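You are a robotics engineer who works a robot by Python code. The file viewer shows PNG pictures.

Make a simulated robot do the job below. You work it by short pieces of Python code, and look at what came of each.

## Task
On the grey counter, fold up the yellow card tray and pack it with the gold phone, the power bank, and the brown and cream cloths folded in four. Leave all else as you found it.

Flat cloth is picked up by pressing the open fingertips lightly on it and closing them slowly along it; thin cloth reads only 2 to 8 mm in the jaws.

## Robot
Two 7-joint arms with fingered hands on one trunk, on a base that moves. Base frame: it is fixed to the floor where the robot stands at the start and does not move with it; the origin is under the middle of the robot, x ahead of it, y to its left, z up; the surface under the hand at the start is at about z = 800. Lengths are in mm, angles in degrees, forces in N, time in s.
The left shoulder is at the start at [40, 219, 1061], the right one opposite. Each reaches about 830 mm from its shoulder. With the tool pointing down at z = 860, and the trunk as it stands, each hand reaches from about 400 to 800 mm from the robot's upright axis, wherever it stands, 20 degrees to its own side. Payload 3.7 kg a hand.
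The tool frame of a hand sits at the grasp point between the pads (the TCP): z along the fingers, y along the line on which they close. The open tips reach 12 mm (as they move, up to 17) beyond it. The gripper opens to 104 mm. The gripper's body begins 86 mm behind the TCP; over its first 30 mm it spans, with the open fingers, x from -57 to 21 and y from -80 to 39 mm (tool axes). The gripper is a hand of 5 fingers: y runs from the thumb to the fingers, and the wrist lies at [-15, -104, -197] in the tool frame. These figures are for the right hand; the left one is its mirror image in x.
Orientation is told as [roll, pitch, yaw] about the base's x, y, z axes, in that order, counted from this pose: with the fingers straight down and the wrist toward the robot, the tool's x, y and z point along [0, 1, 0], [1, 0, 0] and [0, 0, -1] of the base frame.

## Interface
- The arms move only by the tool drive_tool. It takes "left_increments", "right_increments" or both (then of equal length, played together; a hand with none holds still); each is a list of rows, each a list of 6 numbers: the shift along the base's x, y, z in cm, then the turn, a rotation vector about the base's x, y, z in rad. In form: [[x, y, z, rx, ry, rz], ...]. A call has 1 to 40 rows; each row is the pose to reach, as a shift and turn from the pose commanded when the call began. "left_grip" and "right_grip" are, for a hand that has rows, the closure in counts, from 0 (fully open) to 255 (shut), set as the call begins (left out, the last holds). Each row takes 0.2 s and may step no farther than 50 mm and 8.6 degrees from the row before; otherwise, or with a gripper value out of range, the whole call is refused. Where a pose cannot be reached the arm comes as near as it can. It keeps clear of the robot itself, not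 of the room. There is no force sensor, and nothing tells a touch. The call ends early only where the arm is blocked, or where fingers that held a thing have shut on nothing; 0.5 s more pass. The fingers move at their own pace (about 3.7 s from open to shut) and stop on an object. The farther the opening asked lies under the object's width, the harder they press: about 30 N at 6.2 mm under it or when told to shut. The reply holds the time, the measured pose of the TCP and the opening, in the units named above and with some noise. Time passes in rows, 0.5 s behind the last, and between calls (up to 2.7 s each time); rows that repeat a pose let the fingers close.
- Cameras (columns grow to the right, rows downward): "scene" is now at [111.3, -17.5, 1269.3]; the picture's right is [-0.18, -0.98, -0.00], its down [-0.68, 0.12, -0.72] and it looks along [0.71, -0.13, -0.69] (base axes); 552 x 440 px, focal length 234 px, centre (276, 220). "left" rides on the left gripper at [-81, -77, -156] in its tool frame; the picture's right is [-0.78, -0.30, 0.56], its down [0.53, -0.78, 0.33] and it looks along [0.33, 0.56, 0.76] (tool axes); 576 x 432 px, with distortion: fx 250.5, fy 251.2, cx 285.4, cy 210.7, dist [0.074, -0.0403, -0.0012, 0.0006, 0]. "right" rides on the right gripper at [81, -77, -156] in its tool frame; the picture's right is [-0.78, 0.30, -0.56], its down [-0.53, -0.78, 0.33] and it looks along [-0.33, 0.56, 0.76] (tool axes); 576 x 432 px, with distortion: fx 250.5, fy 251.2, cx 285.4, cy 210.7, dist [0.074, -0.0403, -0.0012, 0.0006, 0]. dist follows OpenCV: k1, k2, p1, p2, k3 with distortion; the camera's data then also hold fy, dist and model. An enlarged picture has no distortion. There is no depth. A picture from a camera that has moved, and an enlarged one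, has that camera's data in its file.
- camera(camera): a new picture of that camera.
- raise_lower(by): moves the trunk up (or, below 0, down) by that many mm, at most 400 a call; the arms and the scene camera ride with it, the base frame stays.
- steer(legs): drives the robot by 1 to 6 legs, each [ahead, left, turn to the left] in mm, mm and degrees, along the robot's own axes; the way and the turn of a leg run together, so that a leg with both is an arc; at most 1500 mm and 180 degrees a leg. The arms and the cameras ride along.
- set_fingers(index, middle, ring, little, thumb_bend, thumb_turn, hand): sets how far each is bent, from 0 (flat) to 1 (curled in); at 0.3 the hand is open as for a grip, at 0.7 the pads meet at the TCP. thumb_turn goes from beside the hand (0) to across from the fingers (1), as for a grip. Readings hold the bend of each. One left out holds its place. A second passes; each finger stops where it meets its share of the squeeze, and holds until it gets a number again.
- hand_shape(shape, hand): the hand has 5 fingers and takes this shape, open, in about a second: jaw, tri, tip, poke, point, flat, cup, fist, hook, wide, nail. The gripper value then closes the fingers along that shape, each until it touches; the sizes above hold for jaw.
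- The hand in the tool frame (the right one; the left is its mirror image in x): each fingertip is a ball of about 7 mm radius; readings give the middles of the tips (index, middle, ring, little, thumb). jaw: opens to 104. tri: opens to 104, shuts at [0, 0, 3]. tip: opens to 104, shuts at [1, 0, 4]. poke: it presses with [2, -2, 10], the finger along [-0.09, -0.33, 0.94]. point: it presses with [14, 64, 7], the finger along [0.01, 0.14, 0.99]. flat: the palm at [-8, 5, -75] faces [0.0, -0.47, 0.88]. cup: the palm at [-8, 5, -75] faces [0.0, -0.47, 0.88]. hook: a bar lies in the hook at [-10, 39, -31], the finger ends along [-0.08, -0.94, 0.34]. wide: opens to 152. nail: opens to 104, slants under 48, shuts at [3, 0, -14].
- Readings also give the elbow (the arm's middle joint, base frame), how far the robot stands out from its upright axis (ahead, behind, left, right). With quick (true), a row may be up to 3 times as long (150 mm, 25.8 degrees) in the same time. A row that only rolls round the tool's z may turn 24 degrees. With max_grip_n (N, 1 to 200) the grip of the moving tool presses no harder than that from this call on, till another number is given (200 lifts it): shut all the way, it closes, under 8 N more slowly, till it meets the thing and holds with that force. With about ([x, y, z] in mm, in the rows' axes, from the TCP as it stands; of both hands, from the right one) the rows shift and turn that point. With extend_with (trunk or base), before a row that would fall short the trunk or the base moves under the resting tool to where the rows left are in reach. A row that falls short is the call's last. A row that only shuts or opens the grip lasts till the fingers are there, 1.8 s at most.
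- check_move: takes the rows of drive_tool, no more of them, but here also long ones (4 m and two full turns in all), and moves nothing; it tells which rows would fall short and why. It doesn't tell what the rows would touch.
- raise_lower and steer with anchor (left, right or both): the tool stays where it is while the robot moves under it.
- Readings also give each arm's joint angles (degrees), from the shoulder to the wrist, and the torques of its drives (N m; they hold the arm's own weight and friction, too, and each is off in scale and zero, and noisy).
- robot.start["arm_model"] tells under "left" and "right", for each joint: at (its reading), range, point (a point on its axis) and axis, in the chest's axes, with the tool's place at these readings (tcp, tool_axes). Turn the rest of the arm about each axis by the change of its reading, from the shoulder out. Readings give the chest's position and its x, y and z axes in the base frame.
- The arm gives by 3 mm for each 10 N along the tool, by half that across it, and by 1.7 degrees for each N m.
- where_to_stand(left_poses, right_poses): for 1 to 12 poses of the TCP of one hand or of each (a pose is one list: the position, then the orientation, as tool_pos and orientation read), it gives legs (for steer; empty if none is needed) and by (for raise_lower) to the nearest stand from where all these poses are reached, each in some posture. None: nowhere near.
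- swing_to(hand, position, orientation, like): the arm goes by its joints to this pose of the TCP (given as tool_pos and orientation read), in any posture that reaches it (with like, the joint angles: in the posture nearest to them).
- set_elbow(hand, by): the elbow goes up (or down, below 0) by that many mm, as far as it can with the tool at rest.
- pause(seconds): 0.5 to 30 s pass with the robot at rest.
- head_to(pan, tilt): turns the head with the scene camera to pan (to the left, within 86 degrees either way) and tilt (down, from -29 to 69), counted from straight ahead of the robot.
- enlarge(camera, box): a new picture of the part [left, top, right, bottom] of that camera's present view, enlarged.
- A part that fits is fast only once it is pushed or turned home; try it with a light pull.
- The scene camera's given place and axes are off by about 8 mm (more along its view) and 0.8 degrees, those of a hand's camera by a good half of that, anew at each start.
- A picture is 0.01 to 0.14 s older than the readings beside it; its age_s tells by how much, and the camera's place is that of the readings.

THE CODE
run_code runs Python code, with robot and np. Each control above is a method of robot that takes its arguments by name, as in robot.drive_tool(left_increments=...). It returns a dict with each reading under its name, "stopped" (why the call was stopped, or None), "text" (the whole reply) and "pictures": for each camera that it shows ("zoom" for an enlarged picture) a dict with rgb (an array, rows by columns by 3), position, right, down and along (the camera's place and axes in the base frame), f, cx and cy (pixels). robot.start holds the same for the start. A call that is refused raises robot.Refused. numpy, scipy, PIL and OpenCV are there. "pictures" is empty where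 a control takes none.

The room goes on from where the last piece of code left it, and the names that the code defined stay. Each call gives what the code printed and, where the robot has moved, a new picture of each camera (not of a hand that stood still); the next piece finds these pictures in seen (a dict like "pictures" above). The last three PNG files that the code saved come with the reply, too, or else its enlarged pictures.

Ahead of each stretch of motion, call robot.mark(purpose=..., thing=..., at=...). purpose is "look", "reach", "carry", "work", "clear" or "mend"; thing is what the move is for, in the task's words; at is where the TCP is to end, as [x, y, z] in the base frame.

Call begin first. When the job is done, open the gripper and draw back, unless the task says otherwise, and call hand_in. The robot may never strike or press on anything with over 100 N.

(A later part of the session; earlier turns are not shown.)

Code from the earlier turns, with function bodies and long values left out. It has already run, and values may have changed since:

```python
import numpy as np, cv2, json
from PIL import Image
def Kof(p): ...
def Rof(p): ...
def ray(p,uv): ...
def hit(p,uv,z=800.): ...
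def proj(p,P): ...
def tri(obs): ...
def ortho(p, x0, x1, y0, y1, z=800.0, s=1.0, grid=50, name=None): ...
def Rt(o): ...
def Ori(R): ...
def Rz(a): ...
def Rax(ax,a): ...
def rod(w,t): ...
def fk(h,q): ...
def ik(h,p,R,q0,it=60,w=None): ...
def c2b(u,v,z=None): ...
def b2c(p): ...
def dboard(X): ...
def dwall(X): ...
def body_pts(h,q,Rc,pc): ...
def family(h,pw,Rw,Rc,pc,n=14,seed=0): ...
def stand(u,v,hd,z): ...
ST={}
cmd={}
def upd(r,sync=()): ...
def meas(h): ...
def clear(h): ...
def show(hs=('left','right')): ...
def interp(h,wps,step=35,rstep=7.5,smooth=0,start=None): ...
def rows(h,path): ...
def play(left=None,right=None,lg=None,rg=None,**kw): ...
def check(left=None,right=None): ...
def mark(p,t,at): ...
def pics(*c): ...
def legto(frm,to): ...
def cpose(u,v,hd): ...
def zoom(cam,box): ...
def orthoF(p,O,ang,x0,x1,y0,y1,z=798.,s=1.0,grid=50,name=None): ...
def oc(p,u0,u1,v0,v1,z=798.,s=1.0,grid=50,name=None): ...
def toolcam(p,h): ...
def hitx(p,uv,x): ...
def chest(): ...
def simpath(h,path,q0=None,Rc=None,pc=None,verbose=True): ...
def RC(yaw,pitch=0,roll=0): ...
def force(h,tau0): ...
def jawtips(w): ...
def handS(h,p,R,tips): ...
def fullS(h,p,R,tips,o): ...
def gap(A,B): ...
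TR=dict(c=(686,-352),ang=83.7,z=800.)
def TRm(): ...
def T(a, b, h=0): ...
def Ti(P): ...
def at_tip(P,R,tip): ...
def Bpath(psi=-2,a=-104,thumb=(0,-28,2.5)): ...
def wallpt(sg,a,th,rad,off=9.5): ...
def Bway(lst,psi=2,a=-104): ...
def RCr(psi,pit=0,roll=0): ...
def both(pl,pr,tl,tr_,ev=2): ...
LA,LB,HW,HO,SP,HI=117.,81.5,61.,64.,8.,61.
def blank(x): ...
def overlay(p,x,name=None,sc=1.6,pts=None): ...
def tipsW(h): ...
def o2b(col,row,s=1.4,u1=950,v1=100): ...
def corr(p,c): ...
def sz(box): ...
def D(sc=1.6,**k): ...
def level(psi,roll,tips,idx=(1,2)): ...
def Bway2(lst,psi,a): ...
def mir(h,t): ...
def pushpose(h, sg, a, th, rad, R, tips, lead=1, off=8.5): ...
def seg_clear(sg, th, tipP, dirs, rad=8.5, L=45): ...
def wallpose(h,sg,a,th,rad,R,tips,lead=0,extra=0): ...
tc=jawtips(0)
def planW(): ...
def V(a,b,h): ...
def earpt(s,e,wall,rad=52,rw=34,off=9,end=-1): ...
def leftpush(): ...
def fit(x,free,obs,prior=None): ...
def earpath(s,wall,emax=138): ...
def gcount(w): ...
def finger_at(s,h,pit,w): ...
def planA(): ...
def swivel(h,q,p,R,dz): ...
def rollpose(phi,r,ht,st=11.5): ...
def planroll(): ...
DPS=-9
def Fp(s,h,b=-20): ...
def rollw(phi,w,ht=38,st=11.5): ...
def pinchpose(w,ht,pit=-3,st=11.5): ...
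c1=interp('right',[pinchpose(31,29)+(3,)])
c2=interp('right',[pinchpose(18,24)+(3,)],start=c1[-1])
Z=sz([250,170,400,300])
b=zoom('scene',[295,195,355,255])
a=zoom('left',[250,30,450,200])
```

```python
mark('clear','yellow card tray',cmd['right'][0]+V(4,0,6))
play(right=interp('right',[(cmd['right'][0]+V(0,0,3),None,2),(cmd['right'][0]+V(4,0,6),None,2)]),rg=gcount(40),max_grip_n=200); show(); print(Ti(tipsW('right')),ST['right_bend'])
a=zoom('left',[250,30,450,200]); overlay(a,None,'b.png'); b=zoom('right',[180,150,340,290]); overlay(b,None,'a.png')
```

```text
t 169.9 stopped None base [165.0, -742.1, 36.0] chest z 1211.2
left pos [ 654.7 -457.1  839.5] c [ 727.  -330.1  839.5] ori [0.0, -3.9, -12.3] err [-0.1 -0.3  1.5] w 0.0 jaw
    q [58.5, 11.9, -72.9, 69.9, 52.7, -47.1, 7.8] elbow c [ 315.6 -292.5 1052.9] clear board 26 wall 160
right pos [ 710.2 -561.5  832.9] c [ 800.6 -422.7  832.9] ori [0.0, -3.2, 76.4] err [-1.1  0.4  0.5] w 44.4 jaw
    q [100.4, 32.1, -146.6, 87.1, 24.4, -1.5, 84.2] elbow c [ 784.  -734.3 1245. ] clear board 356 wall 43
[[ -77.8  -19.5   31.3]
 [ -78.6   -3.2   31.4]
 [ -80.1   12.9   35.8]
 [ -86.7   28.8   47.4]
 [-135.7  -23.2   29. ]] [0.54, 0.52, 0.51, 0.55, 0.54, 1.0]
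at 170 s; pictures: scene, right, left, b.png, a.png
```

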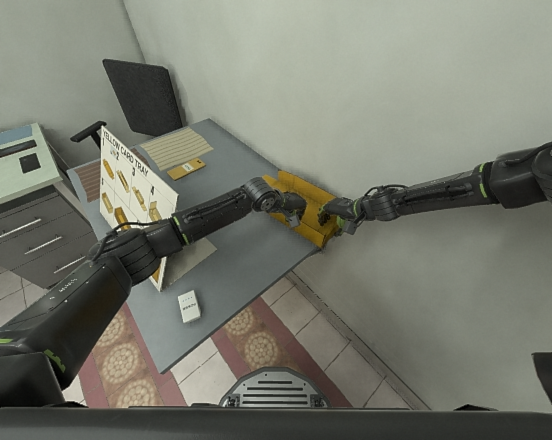

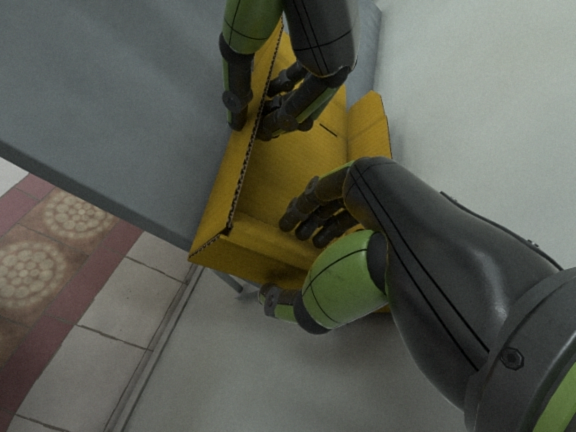

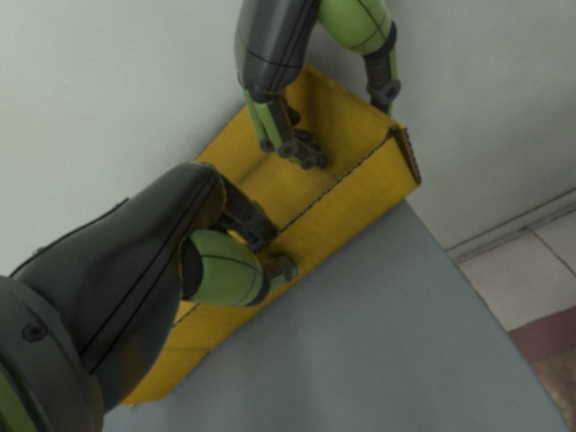

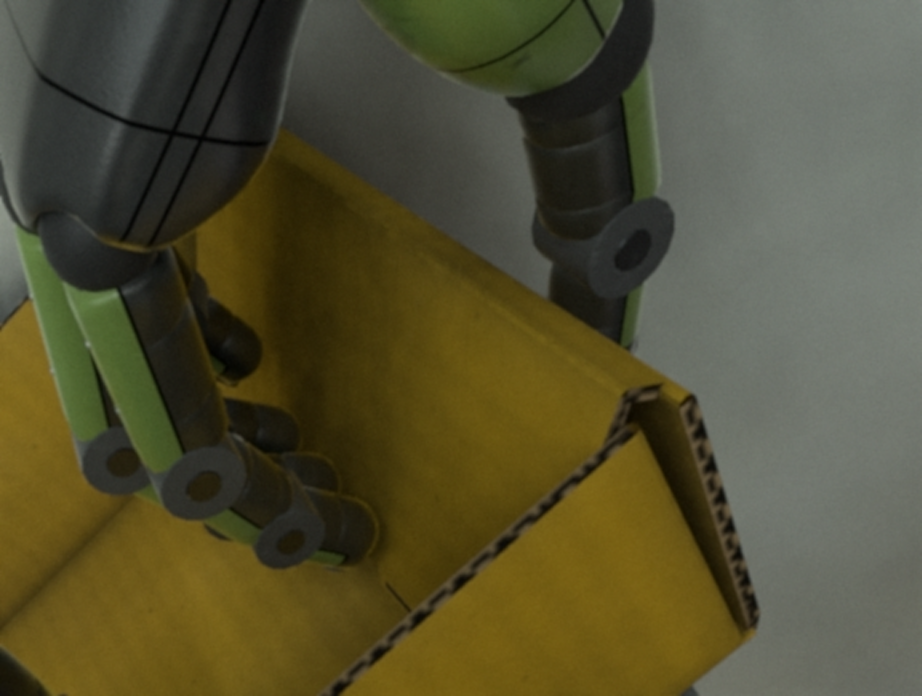

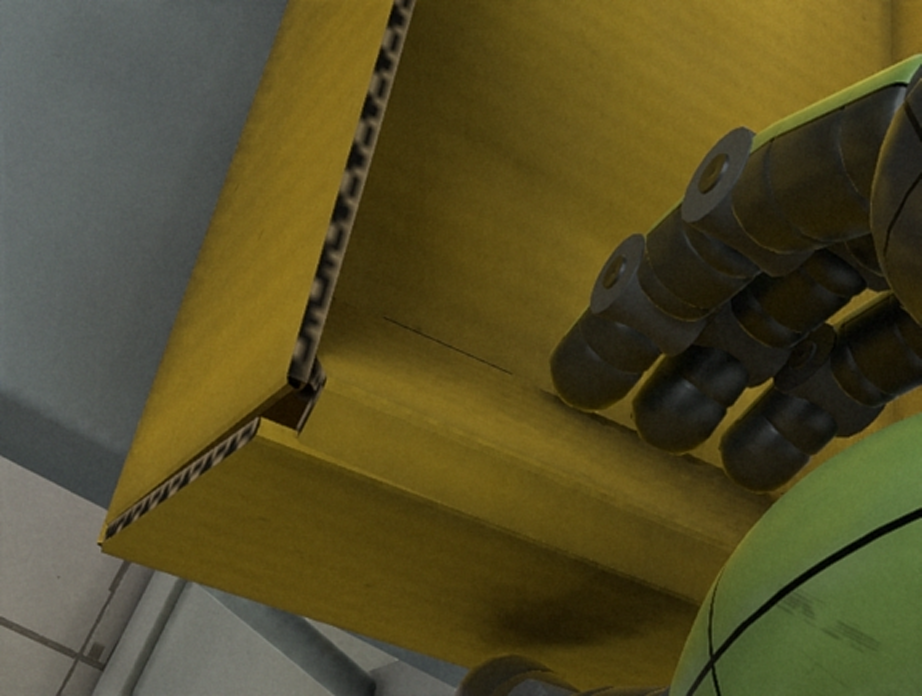

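```python
Rc,pc=chest(); p,R=cmd['right']
for f in sorted(family('right',p,R,Rc,pc,n=30),key=lambda f:f[4][2])[::2]: print(f[0],f[4])
print(swivel('right',ST['right_joint angles'],p,R,-150))
```

```text
[ 25.4   8.8  -2.1  86.   33.8 -78.9 -36.6] [ 620.8 -744.5  937.1]
[ 26.1  15.1  -9.6  86.   39.3 -74.9 -31. ] [ 643.8 -766.2  944.5]
[ 26.4  17.  -11.9  86.   41.  -73.5 -29.3] [ 650.9 -772.3  947.7]
[ 27.3  20.3 -16.1  86.   43.8 -71.  -26.5] [ 663.5 -782.5  954.6]
[ 29.4  25.6 -23.4  86.   48.2 -66.7 -21.9] [ 684.1 -797.1  968.6]
[ 32.4  30.7 -31.4  86.   52.5 -61.9 -17.6] [ 704.4 -809.1  986. ]
[ 42.1  39.8 -51.1  86.   60.9 -51.   -9. ] [ 743.2 -823.7 1032.1]
[ 42.7  40.2 -52.2  86.   61.3 -50.4  -8.6] [ 745.  -824.  1034.7]
[ 46.5  42.2 -58.6  86.   63.5 -47.1  -6.3] [ 754.4 -825.1 1049.6]
[ 47.2  42.4 -59.7  86.   63.8 -46.6  -5.9] [ 755.9 -825.1 1052.1]
[ 48.4  43.  -61.8  86.   64.5 -45.5  -5.2] [ 758.6 -825.1 1056.9]
[ 52.6  44.3 -68.4  86.   66.5 -42.3  -3.1] [ 766.4 -824.3 1071.8]
[ 68.4  46.2 -92.8  86.   73.  -30.9   4. ] [ 786.6 -812.7 1124.7]
[  74.4   45.7 -102.    86.    75.3  -26.5    6.6] [ 791.3 -805.  1144.5]
[ 100.3   31.6 -145.    86.1   26.7   -0.5   82.4]
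at 170 s; pictures: none, as the robot has not moved
```

```python
mark('work','yellow card tray',pinchpose(14,27)[0])
upd(robot.set_elbow(hand='right',by=-190)); show(('right',))
if abs(ST['right_joint angles'][2])<140:
    pp,R=pinchpose(12,27,-3,9)
    play(right=interp('right',[(pp,R,4)]),rg=255,max_grip_n=25); show(); print(Ti(tipsW('right')))
    a=zoom('left',[250,30,450,200]); overlay(a,None,'b.png')
```

```text
t 173.2 stopped None base [165.0, -742.1, 36.0] chest z 1211.3
right pos [ 709.2 -561.7  832.7] c [ 799.7 -423.1  832.7] ori [0.0, -3.0, 76.4] err [-2.1  0.2  0.3] w 40.8 jaw
    q [53.5, 44.8, -70.0, 87.0, 66.0, -41.8, -1.5] elbow c [ 767.4 -825.9 1076. ] clear board 356 wall 43
t 174.5 stopped None base [165.0, -742.1, 36.0] chest z 1211.2
left pos [ 654.2 -456.5  839.2] c [ 726.4 -329.6  839.2] ori [0.2, -3.9, -12.2] err [-0.6  0.3  1.2] w 0.0 jaw
    q [58.6, 12.1, -73.2, 69.8, 52.8, -46.8, 7.8] elbow c [ 314.4 -291.6 1053.1] clear board 26 wall 161
right pos [ 709.  -568.3  827.8] c [ 800.7 -429.6  827.8] ori [-0.1, -2.7, 76.4] err [-1.5 -2.  -1.4] w 27.6 jaw
    q [52.9, 45.6, -70.2, 87.4, 66.0, -41.4, -1.7] elbow c [ 767.4 -831.2 1074.9] clear board 362 wall 43
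[[ -98.2  -22.6   26.7]
 [ -95.3   -4.6   27.9]
 [ -95.9   11.5   29.4]
 [-101.    25.7   40.9]
 [-127.3  -21.5   27.6]]
at 175 s; pictures: scene, right, left, b.png
```

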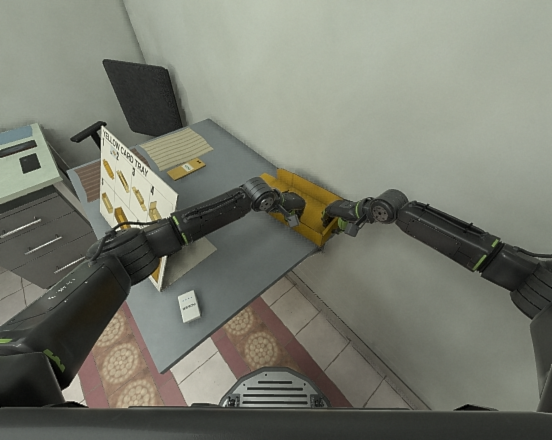

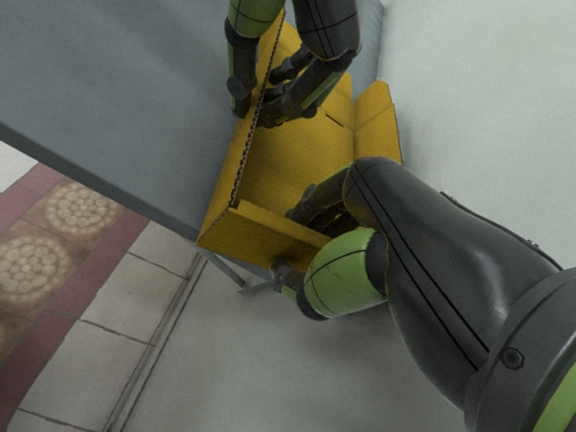

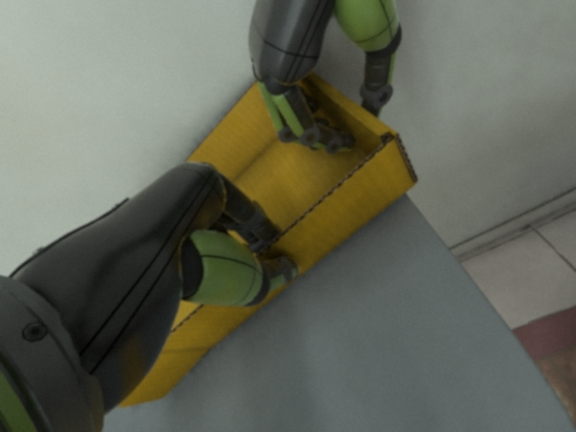

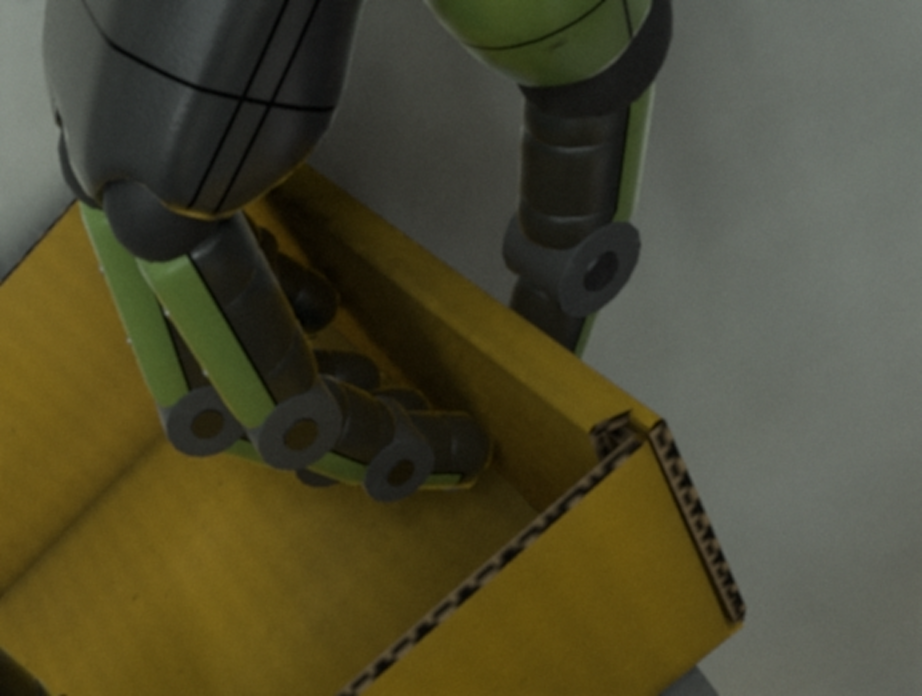

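```python
DPS=-12
def Fp(s,h,b=4): return T(-LA-s,b,h)
pp,R=pinchpose(12,27,-3,7)
tcl=mir('left',jawtips(0))
def presspose(b=-57,a=-111,h=66.5,pit=-22,dpsi=0):
    Rl=RC(TR['ang']-90+dpsi,pit); return at_tip(T(a,b,h+8),Rl,tcl[4]),Rl
TRe=dict(TR); TRf=dict(c=(700,-285),ang=90.,z=799.)
o=simpath('right',interp('right',[(pp,R)]))
TR.update(TRf); pf=pinchpose(12,27,-3,7); PP=presspose()
both(interp('left',[(cmd['left'][0]+[0,0,55],None),(PP[0]+[0,0,20],PP[1]),PP]),interp('right',[(pp,R,3),pf]),tc,jawtips(12))
oL=simpath('left',interp('left',[PP])); oR=simpath('right',interp('right',[pf])); print(gap(fullS('left',*PP,tc,oL[-1]),fullS('right',*pf,jawtips(12),oR[-1])))
TR.update(TRe)
```

```text
right end q [ 54.   43.9 -69.5  81.6  68.2 -40.9  -3.7] elbow c [ 768.2 -820.5 1075.5] min board 370 wall 21 err 0.0
left end q [ 42.6  28.6 -69.6 107.5  20.7 -42.8  34.1] elbow c [ 202.7 -283.  1005. ] min board 19 wall 159 err 0.0
right end q [ 48.7  37.4 -70.4  99.4  37.  -52.4  32.8] elbow c [ 749.2 -798.8 1042.8] min board 263 wall 21 err 0.0
min hand gap (18, 13, 3) at row 6 of 7
left end q [ 41.3  28.2 -67.9 107.5  21.1 -43.3  32.3] elbow c [ 201.6 -287.2 1000. ] min board 28 wall 185 err 0.0
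right end q [ 48.5  37.4 -70.2  99.5  37.  -52.5  32.6] elbow c [ 748.8 -799.  1042.2] min board 263 wall 77 err 0.1
(18, 13, 3)
at 175 s; pictures: none, as the robot has not moved
```

```python
mark('work','yellow card tray',pp)
play(right=interp('right',[(cmd['right'][0],None,1),(pp,R,4)]),rg=gcount(24),max_grip_n=200); print(ST['right_width'],Ti(tipsW('right')))
play(right=[cmd['right']],rg=255,max_grip_n=25); show(); print(Ti(tipsW('right')))
a=zoom('left',[250,30,450,200]); overlay(a,None,'b.png')
```

```text
21.4 [[ -91.7    2.5   27.9]
 [ -91.3   19.7   28.8]
 [ -94.8   36.    32.1]
 [ -98.    49.6   44.8]
 [-126.2    0.8   27.5]]
t 177.2 stopped None base [164.9, -742.2, 36.0] chest z 1211.3
left pos [ 654.3 -455.2  839.1] c [ 726.3 -328.3  839.1] ori [0.2, -4.0, -12.1] err [-0.5  1.6  1.1] w 0.0 jaw
    q [58.6, 12.1, -73.2, 69.7, 52.8, -46.8, 7.8] elbow c [ 314.4 -291.6 1053.1] clear board 26 wall 161
right pos [ 733.2 -569.3  827.4] c [ 824.7 -426.2  827.4] ori [-0.1, -2.8, 73.6] err [-2.1 -2.9 -1.8] w 14.4 jaw
    q [53.6, 44.5, -69.4, 82.8, 67.4, -41.0, -3.0] elbow c [ 767.1 -825.  1076. ] clear board 370 wall 24
[[-105.     2.1   26.7]
 [-103.7   18.6   26.9]
 [-100.8   34.7   29.8]
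 [-102.7   49.7   41.6]
 [-122.9    3.4   26.5]]
at 177 s; pictures: scene, right, b.png
```

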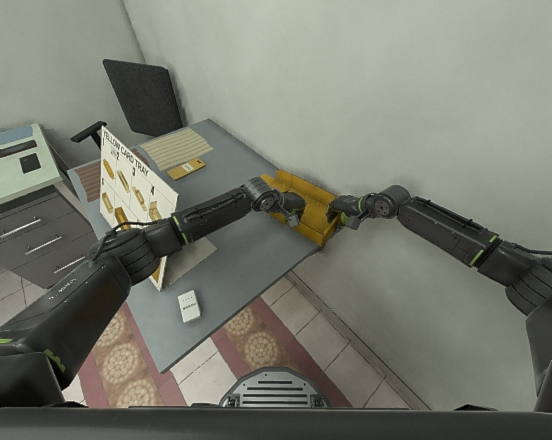

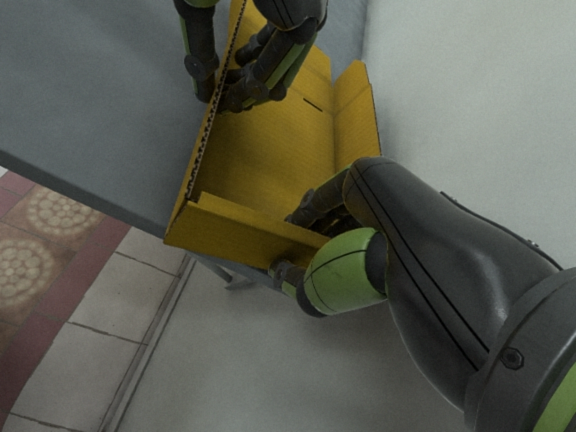

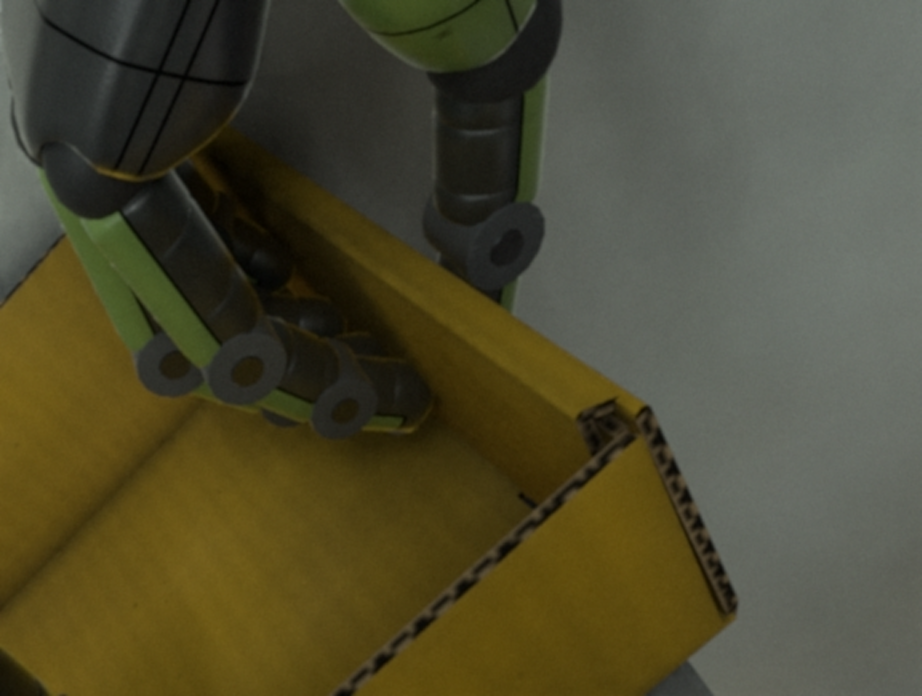

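```python
mark('reach','yellow card tray',cmd['left'][0]+[0,0,55])
play(left=interp('left',[(cmd['left'][0],None,2),(cmd['left'][0]+[0,0,52],None,2)]),lg=gcount(22))
TR.update(TRf); DPS=-3; pf=pinchpose(12,27,-3,7); PP=presspose()
mark('carry','yellow card tray',pf[0])
pr=interp('right',[(cmd['right'][0]+c2b(-25,0,-1),None,2),(pf[0]+[0,0,-1],pf[1],6)],smooth=1)
pl=interp('left',[(PP[0]+V(10,-25,25),PP[1],6),(PP[0]+[0,0,18],PP[1],3)],smooth=1)
both(pl,pr,tc,jawtips(12))
play(pl,pr,lg=255); show()
Z=sz([230,160,380,290]); L,Rr=pics('left','right')
X=dict(u=700,v=-285,z=799,ang=90,B=86,W=86,N=90,N1=90,N2=90,eNB=90,eNW=90)
overlay(Z,X,'a.png'); overlay(Rr,X,'c.png',pts=tipsW('left')); overlay(L,X,'b.png')
```

```text
left end q [ 42.9  28.3 -67.3 109.6  22.8 -45.9  32.4] elbow c [ 204.7 -281.8 1005.9] min board 21 wall 180 err 0.0
right end q [ 50.   38.3 -71.1  97.2  46.5 -47.8  19.2] elbow c [ 753.3 -799.8 1049.1] min board 280 wall 34 err 0.0
min hand gap (17, 12, 3) at row 8 of 9
t 182.2 stopped None base [165.0, -742.1, 36.0] chest z 1211.3
left pos [ 565.  -507.9  897.1] c [ 648.1 -396.4  897.1] ori [0.0, -22.0, -10.4] err [-1.4 -0.2  0.3] w 0.0 jaw
    q [42.4, 28.6, -66.9, 110.4, 22.5, -46.4, 32.4] elbow c [ 201.7 -282.9 1004.9] clear board 80 wall 266
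right pos [ 619.  -516.5  828.8] c [ 702.8 -395.   828.8] ori [0.1, -3.3, 76.3] err [-1.9  0.5  0.6] w 8.0 jaw
    q [48.9, 38.2, -69.8, 98.2, 45.5, -48.5, 19.7] elbow c [ 750.8 -802.5 1046. ] clear board 278 wall 96
at 182 s; pictures: scene, right, left, a.png, c.png, b.png
```

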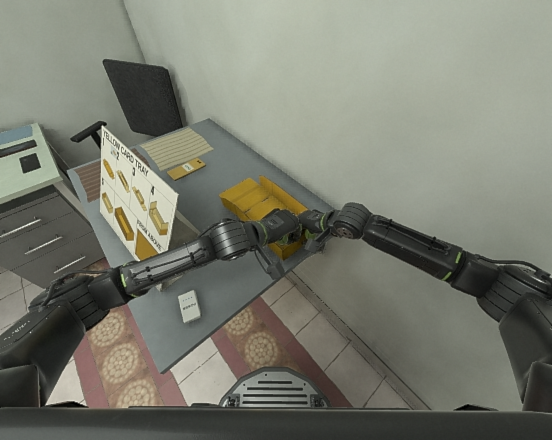

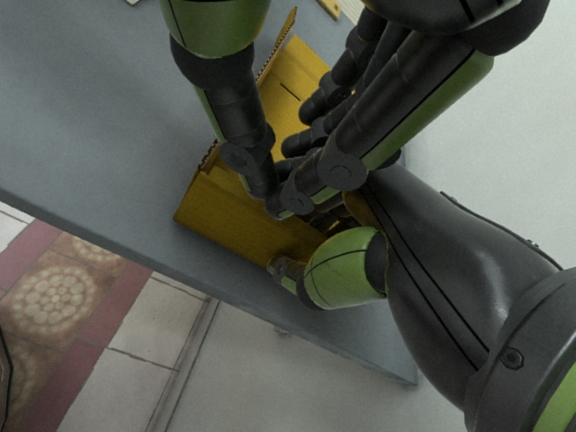

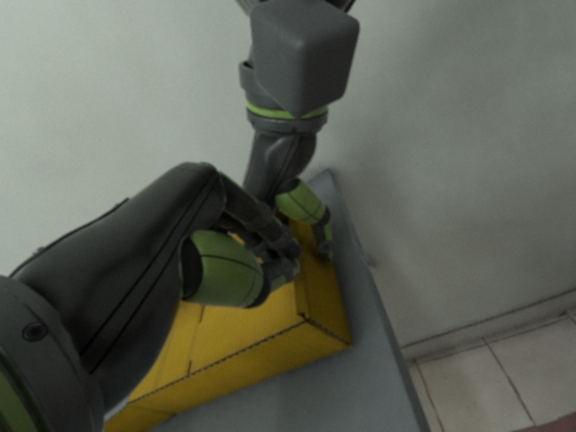

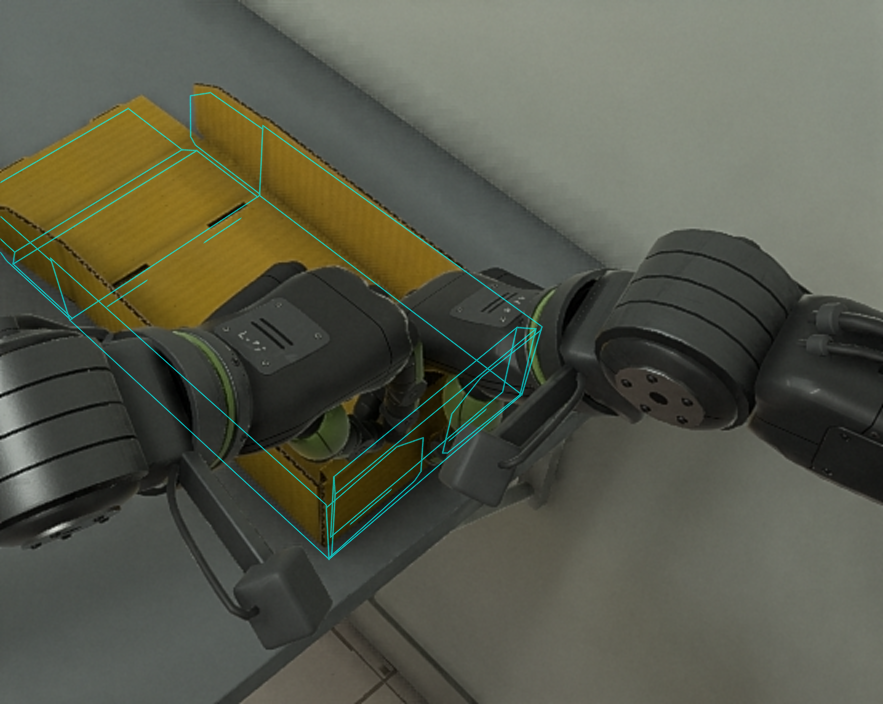

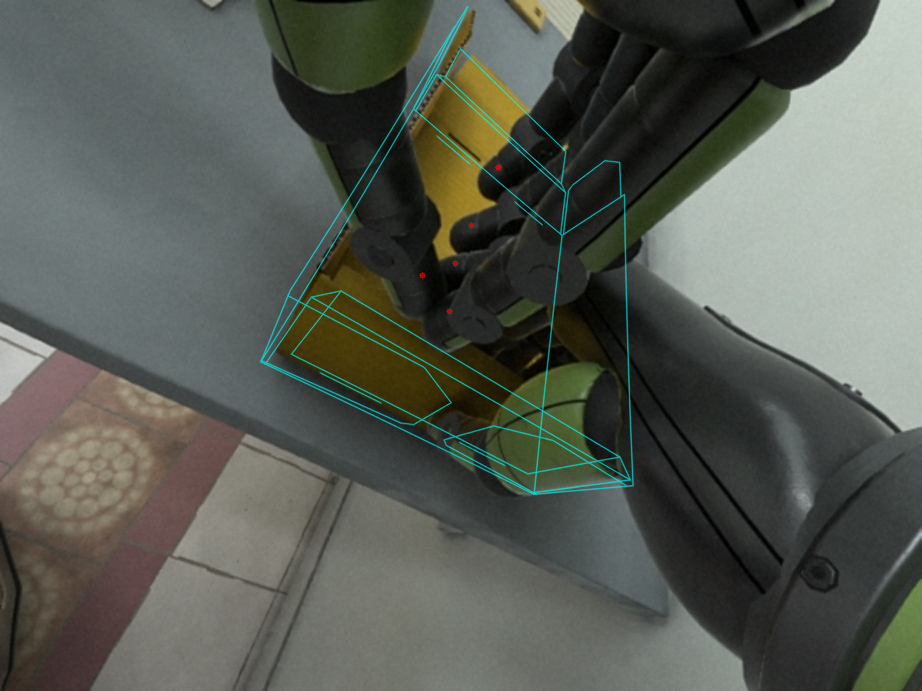

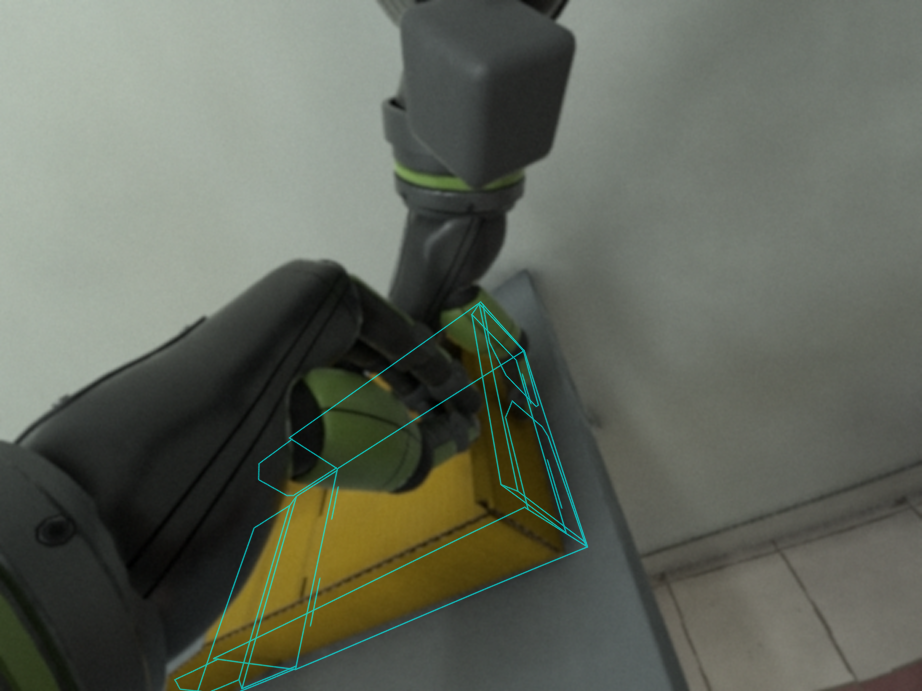

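```python
X7=fit(X,['u','v','z','ang','roll','pitch','B','W'],[
 (Z,D(cNB=(326,552),wNB=(324,479),sFB=(130,274),sFW=(228,214),iFW=(142,96),eFW1=(210,86),wNW_wFW=(400,222),wNB_wFB=(90,272))),
 (Rr,D(cNB=(277,352),sFB=(465,150))),
 (L,D(cNB=(563,550),wNB=(490,512),wNB_wFB=(300,597),cNB_cFB=(380,630)))])
for k in('cNB','cNW','cFB','cFW','oNB','pNB','pNW'): print(k,b2c(blank(X7)[0][k]))
print(b2c(tipsW('left')),b2c(tipsW('right')))
a=zoom('left',[250,190,390,370]); overlay(a,X7,'b.png',pts=np.r_[tipsW('left'),[tipsW('left')[4]-[0,0,k] for k in(8,14,20,26)]])
b=zoom('right',[160,100,340,290]); overlay(b,X7,'c.png',pts=np.r_[tipsW('left'),[tipsW('left')[4]-[0,0,k] for k in(8,14,20,26)]])
```

```text
{'u': 705.1, 'v': -279.7, 'z': 803.9, 'ang': 87.9, 'roll': -1.4, 'pitch': 1.0, 'B': 89.6, 'W': 93.2} res [6.  4.  2.7 1.5 1.3 1.6 0.4 0.9 4.2 1.  2.9 5.3 0.3 5.1]
cNB [ 619.4 -393.7  804. ]
cNW [ 782.2 -399.6  807.9]
cFB [ 628.  -159.8  799.9]
cFW [ 790.8 -165.7  803.8]
oNB [ 619.9 -392.6  868. ]
pNB [ 627.2 -384.8  868. ]
pNW [ 772.  -390.1  871.5]
[[ 653.5 -403.8  895.6]
 [ 650.9 -385.   895. ]
 [ 650.8 -368.9  898. ]
 [ 648.4 -353.6  910.8]
 [ 642.7 -395.6  893.2]] [[ 696.6 -383.9  825.7]
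 [ 714.6 -384.9  828. ]
 [ 730.5 -385.6  829.9]
 [ 746.8 -384.   842. ]
 [ 700.8 -402.4  826. ]]
at 182 s; pictures: b.png, c.png
```

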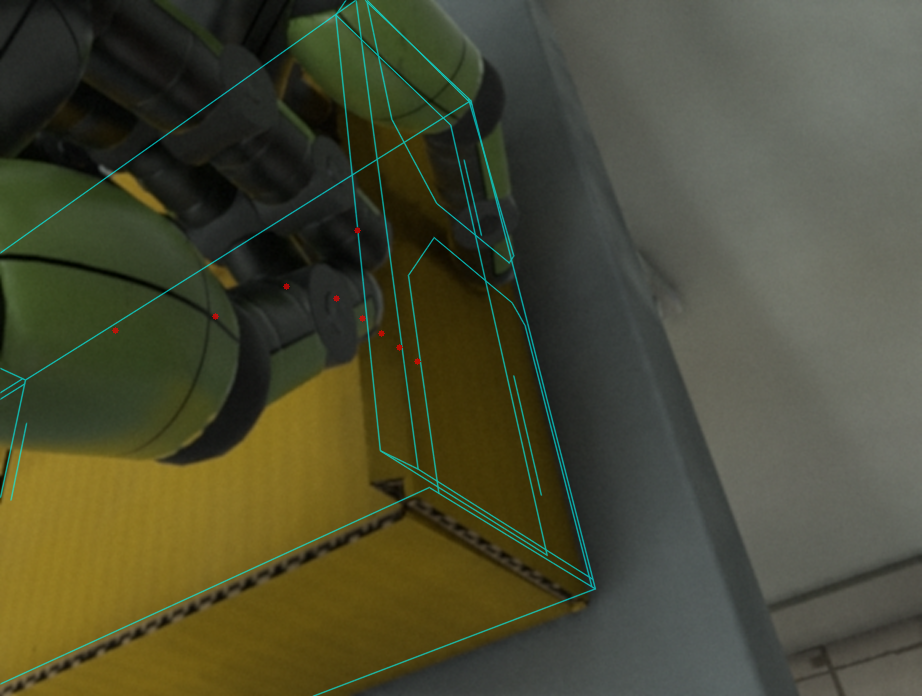

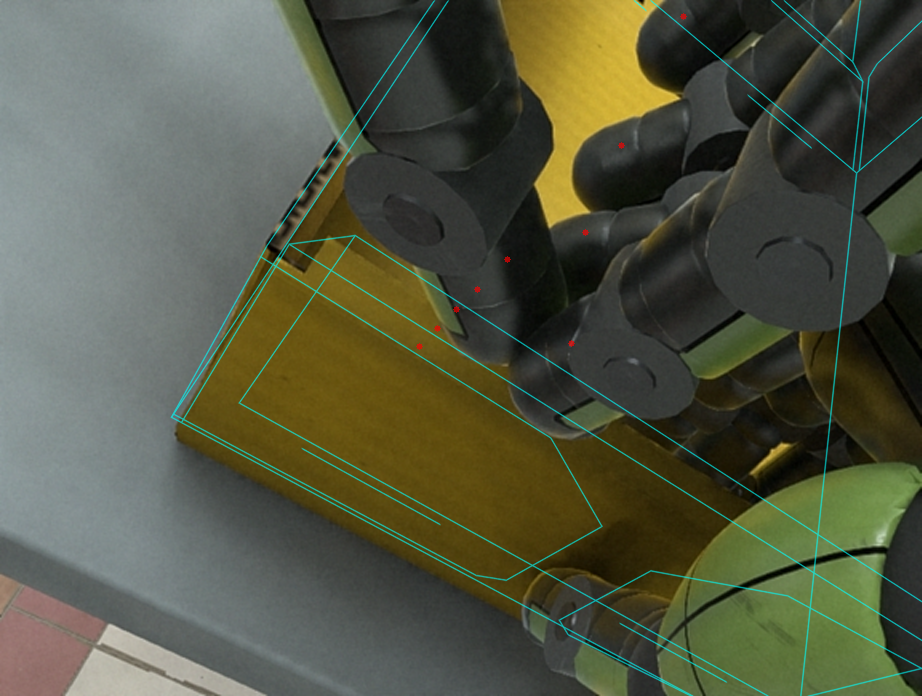

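```python
pl0,Rl=cmd['left']; tgt=pl0+c2b(2,9,0)
mark('work','yellow card tray',tgt+[0,0,-26])
play(interp('left',[(tgt+[0,0,-10],Rl,2),(tgt+[0,0,-18],Rl,2),(tgt+[0,0,-26],Rl,3)]),interp('right',[(cmd['right'][0]+[0,0,-3],None,2)])); show(); print(b2c(tipsW('left')))
a=zoom('left',[250,190,390,370]); overlay(a,None,'b.png')
b=zoom('right',[160,100,340,290]); overlay(b,None,'c.png')
```

```text
t 184.1 stopped None base [164.9, -742.1, 36.0] chest z 1211.3
left pos [ 568.4 -500.   876.8] c [ 650.  -388.   876.8] ori [0.0, -22.5, -10.5] err [-1.6 -0.8  6. ] w 0.0 jaw
    q [40.9, 28.7, -67.2, 106.6, 21.9, -41.7, 31.0] elbow c [ 197.4 -286.7 1000. ] clear board 73 wall 265
right pos [ 619.1 -516.   826.3] c [ 702.8 -394.5  826.3] ori [0.1, -3.3, 76.3] err [-1.8  1.   1.1] w 8.0 jaw
    q [48.8, 38.0, -69.9, 97.4, 45.6, -48.0, 19.3] elbow c [ 749.8 -801.9 1045.2] clear board 279 wall 98
[[ 657.5 -396.1  874.9]
 [ 655.1 -377.3  873.9]
 [ 652.8 -360.5  877.7]
 [ 650.3 -345.2  890.5]
 [ 650.  -387.3  876.8]]
at 184 s; pictures: scene, left, b.png, c.png
```

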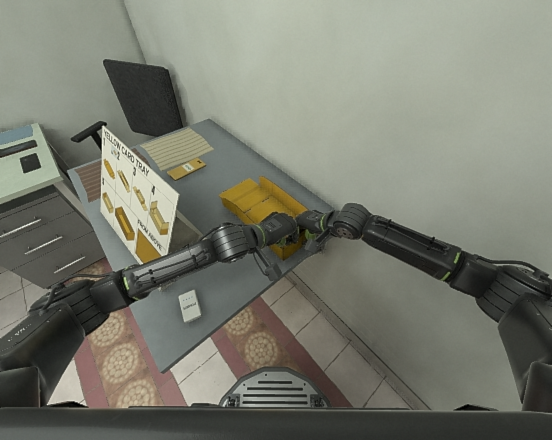

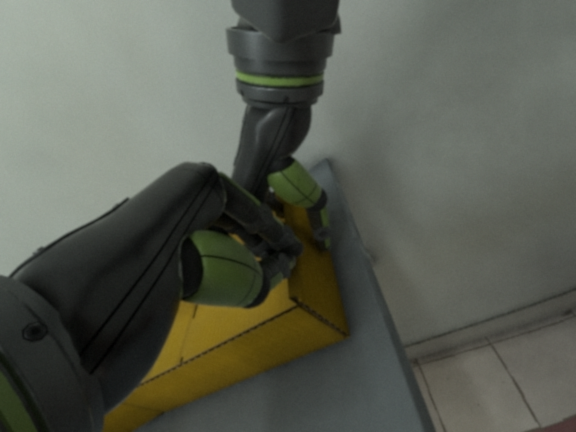

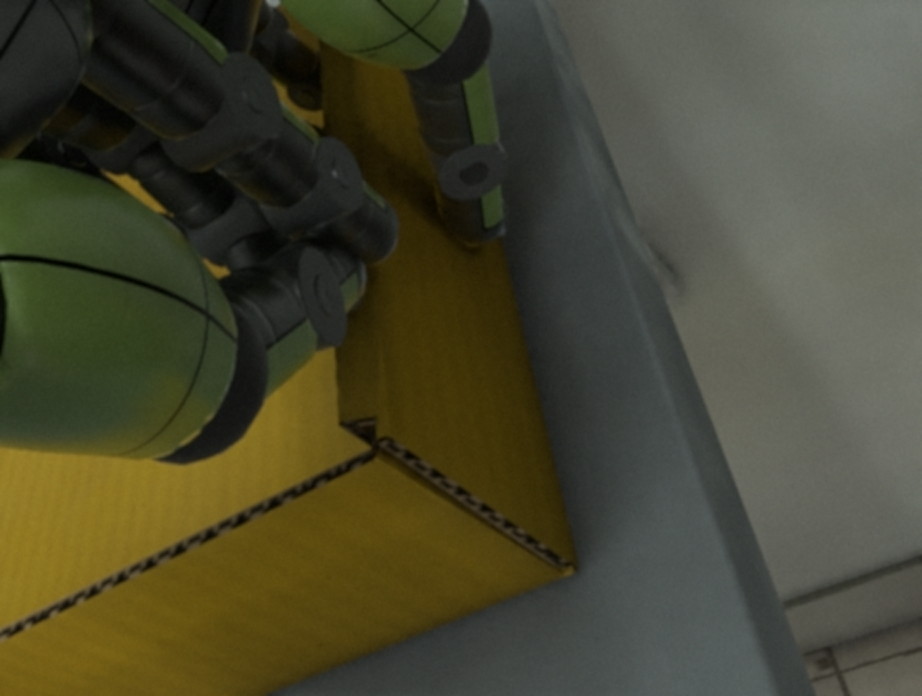

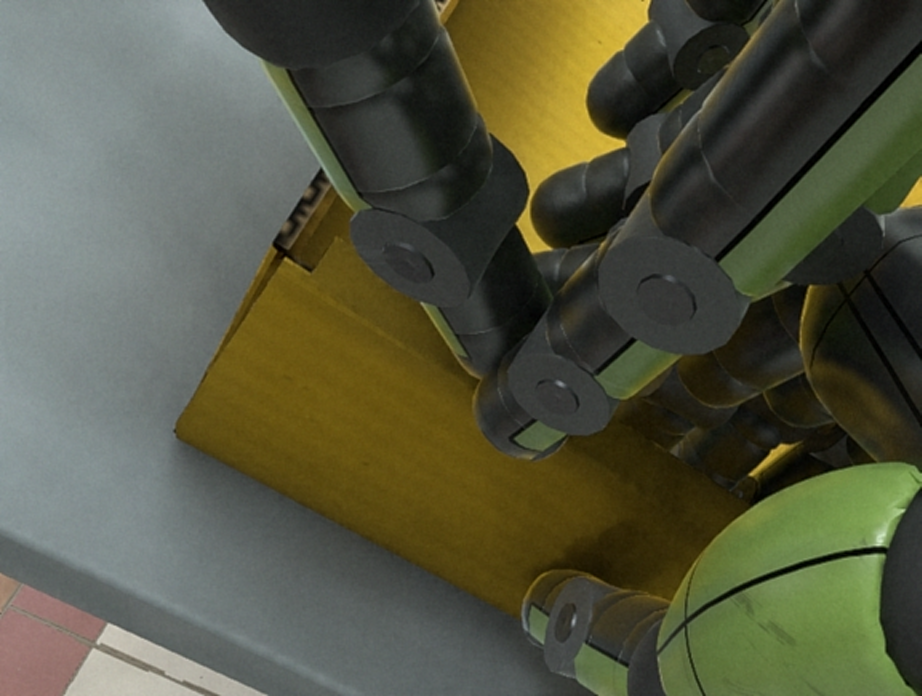

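```python
def spine():
    a=zoom('left',[270,270,330,325]); b=zoom('right',[185,135,265,200]); overlay(a,None,'b.png',sc=1.3); overlay(b,None,'c.png',sc=1.3); return a,b
a0_,b0_=spine(); Image.fromarray(np.concatenate([a0_['rgb'],b0_['rgb']],1)).save('a.png')
mark('work','yellow card tray',cmd['left'][0]+[0,0,-6])
play(right=[cmd['right']],rg=255,max_grip_n=13)
play(left=interp('left',[(cmd['left'][0]+[0,0,-6],None,3)]),lg=255,max_grip_n=200); show(); print(b2c(tipsW('left')))
a1_,b1_=spine(); Image.fromarray(np.concatenate([np.concatenate([a0_['rgb'],b0_['rgb']],1),np.concatenate([a1_['rgb'],b1_['rgb']],1)],0)).save('a.png')
```

```text
t 185.9 stopped None base [164.9, -742.2, 36.0] chest z 1211.2
left pos [ 567.9 -502.5  869.5] c [ 650.  -390.6  869.5] ori [-0.2, -22.5, -10.8] err [-2.1 -3.3  4.7] w 0.0 jaw
    q [40.3, 28.4, -67.5, 105.8, 21.7, -40.6, 30.8] elbow c [ 197.  -288.9  997.9] clear board 74 wall 264
right pos [ 618.6 -515.5  826.4] c [ 702.2 -394.1  826.4] ori [0.1, -3.4, 76.3] err [-2.3  1.5  1.2] w 9.1 jaw
    q [48.8, 37.9, -69.9, 97.4, 45.5, -48.0, 19.3] elbow c [ 749.6 -800.8 1045. ] clear board 278 wall 98
[[ 654.1 -395.3  867.7]
 [ 654.2 -377.   867.7]
 [ 652.9 -363.1  870.3]
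 [ 650.5 -347.8  883. ]
 [ 654.9 -385.8  877.5]]
at 186 s; pictures: scene, left, b.png, c.png, a.png
```

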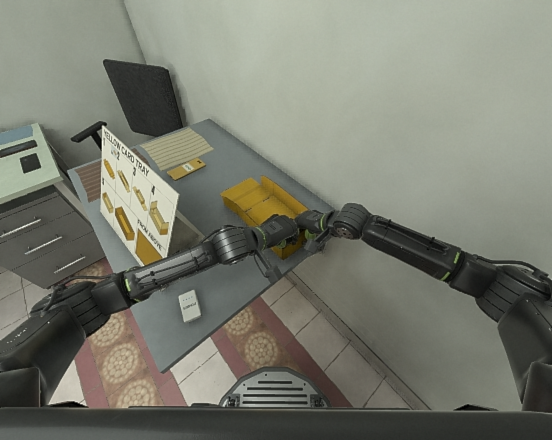

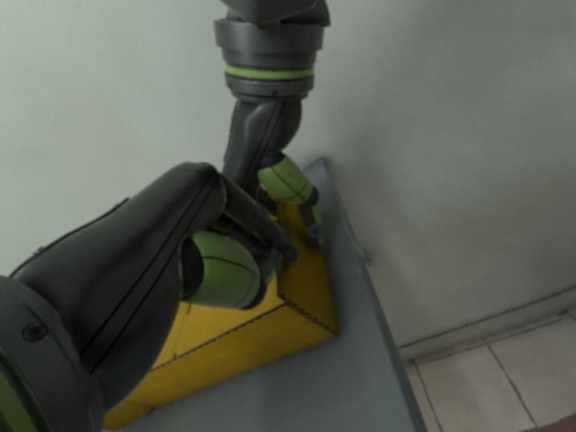

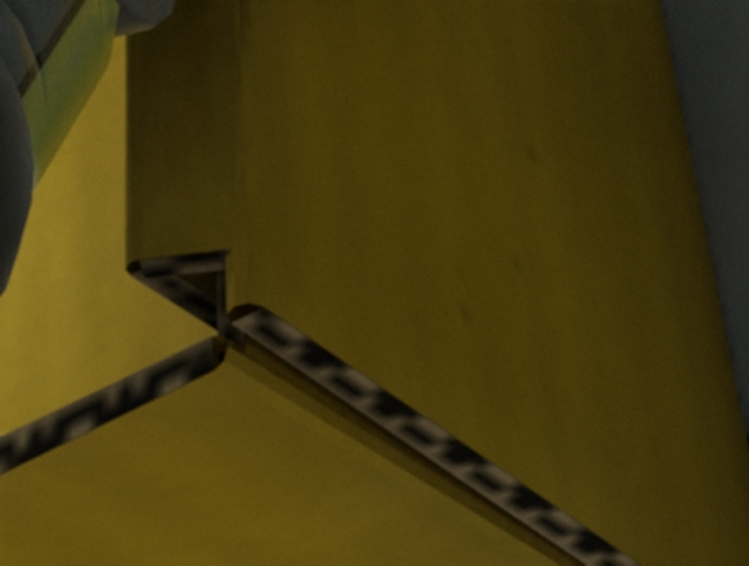

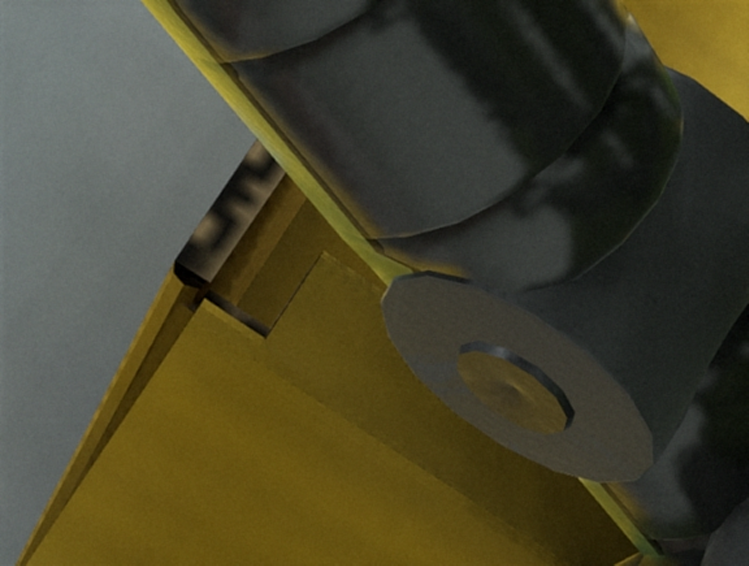

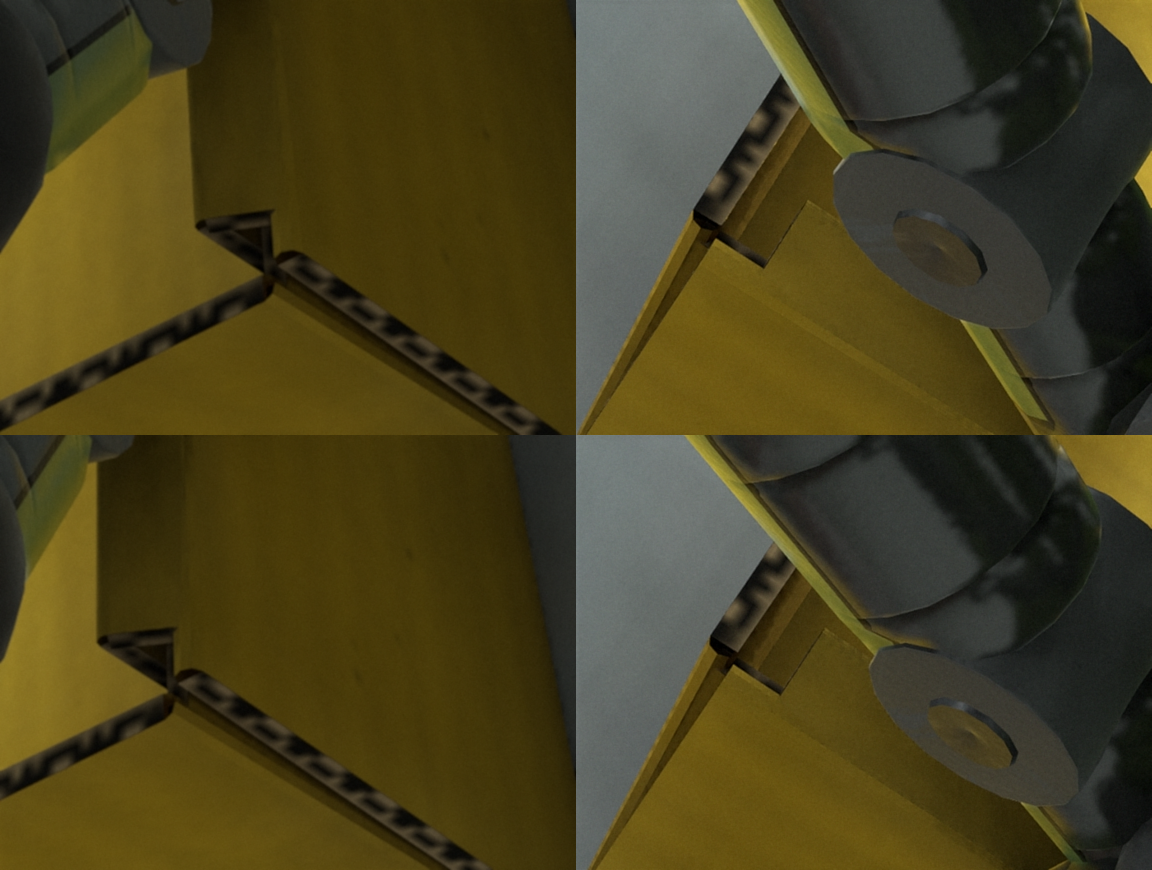

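```python
show()
import inspect
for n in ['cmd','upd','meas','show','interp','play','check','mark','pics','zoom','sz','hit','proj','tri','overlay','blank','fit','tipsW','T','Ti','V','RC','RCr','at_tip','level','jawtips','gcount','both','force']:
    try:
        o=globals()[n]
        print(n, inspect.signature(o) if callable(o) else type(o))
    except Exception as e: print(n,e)
print(TR)
P=pics()
print(P.keys() if isinstance(P,dict) else type(P))
```

```text
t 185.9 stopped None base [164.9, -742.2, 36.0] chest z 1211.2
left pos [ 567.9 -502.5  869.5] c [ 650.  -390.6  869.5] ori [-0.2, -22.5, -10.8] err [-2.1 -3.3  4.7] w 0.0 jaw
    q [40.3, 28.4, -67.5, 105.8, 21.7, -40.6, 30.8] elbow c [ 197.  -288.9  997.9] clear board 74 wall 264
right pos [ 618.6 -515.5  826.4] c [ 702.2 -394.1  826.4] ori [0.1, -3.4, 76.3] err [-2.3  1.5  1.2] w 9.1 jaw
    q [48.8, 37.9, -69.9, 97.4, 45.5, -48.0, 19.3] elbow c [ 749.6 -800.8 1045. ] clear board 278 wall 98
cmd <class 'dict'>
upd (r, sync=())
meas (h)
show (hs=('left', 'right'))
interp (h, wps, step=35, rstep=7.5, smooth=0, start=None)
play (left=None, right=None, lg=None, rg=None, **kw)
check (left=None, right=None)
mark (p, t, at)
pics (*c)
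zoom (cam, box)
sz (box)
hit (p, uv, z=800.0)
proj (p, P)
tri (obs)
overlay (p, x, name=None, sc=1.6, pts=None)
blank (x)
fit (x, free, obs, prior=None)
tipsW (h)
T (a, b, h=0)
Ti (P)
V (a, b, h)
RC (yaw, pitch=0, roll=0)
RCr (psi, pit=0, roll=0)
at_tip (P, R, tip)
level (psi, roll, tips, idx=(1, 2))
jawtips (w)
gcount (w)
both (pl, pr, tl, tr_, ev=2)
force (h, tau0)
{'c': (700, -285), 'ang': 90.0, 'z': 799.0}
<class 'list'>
at 186 s; pictures: none, as the robot has not moved
```

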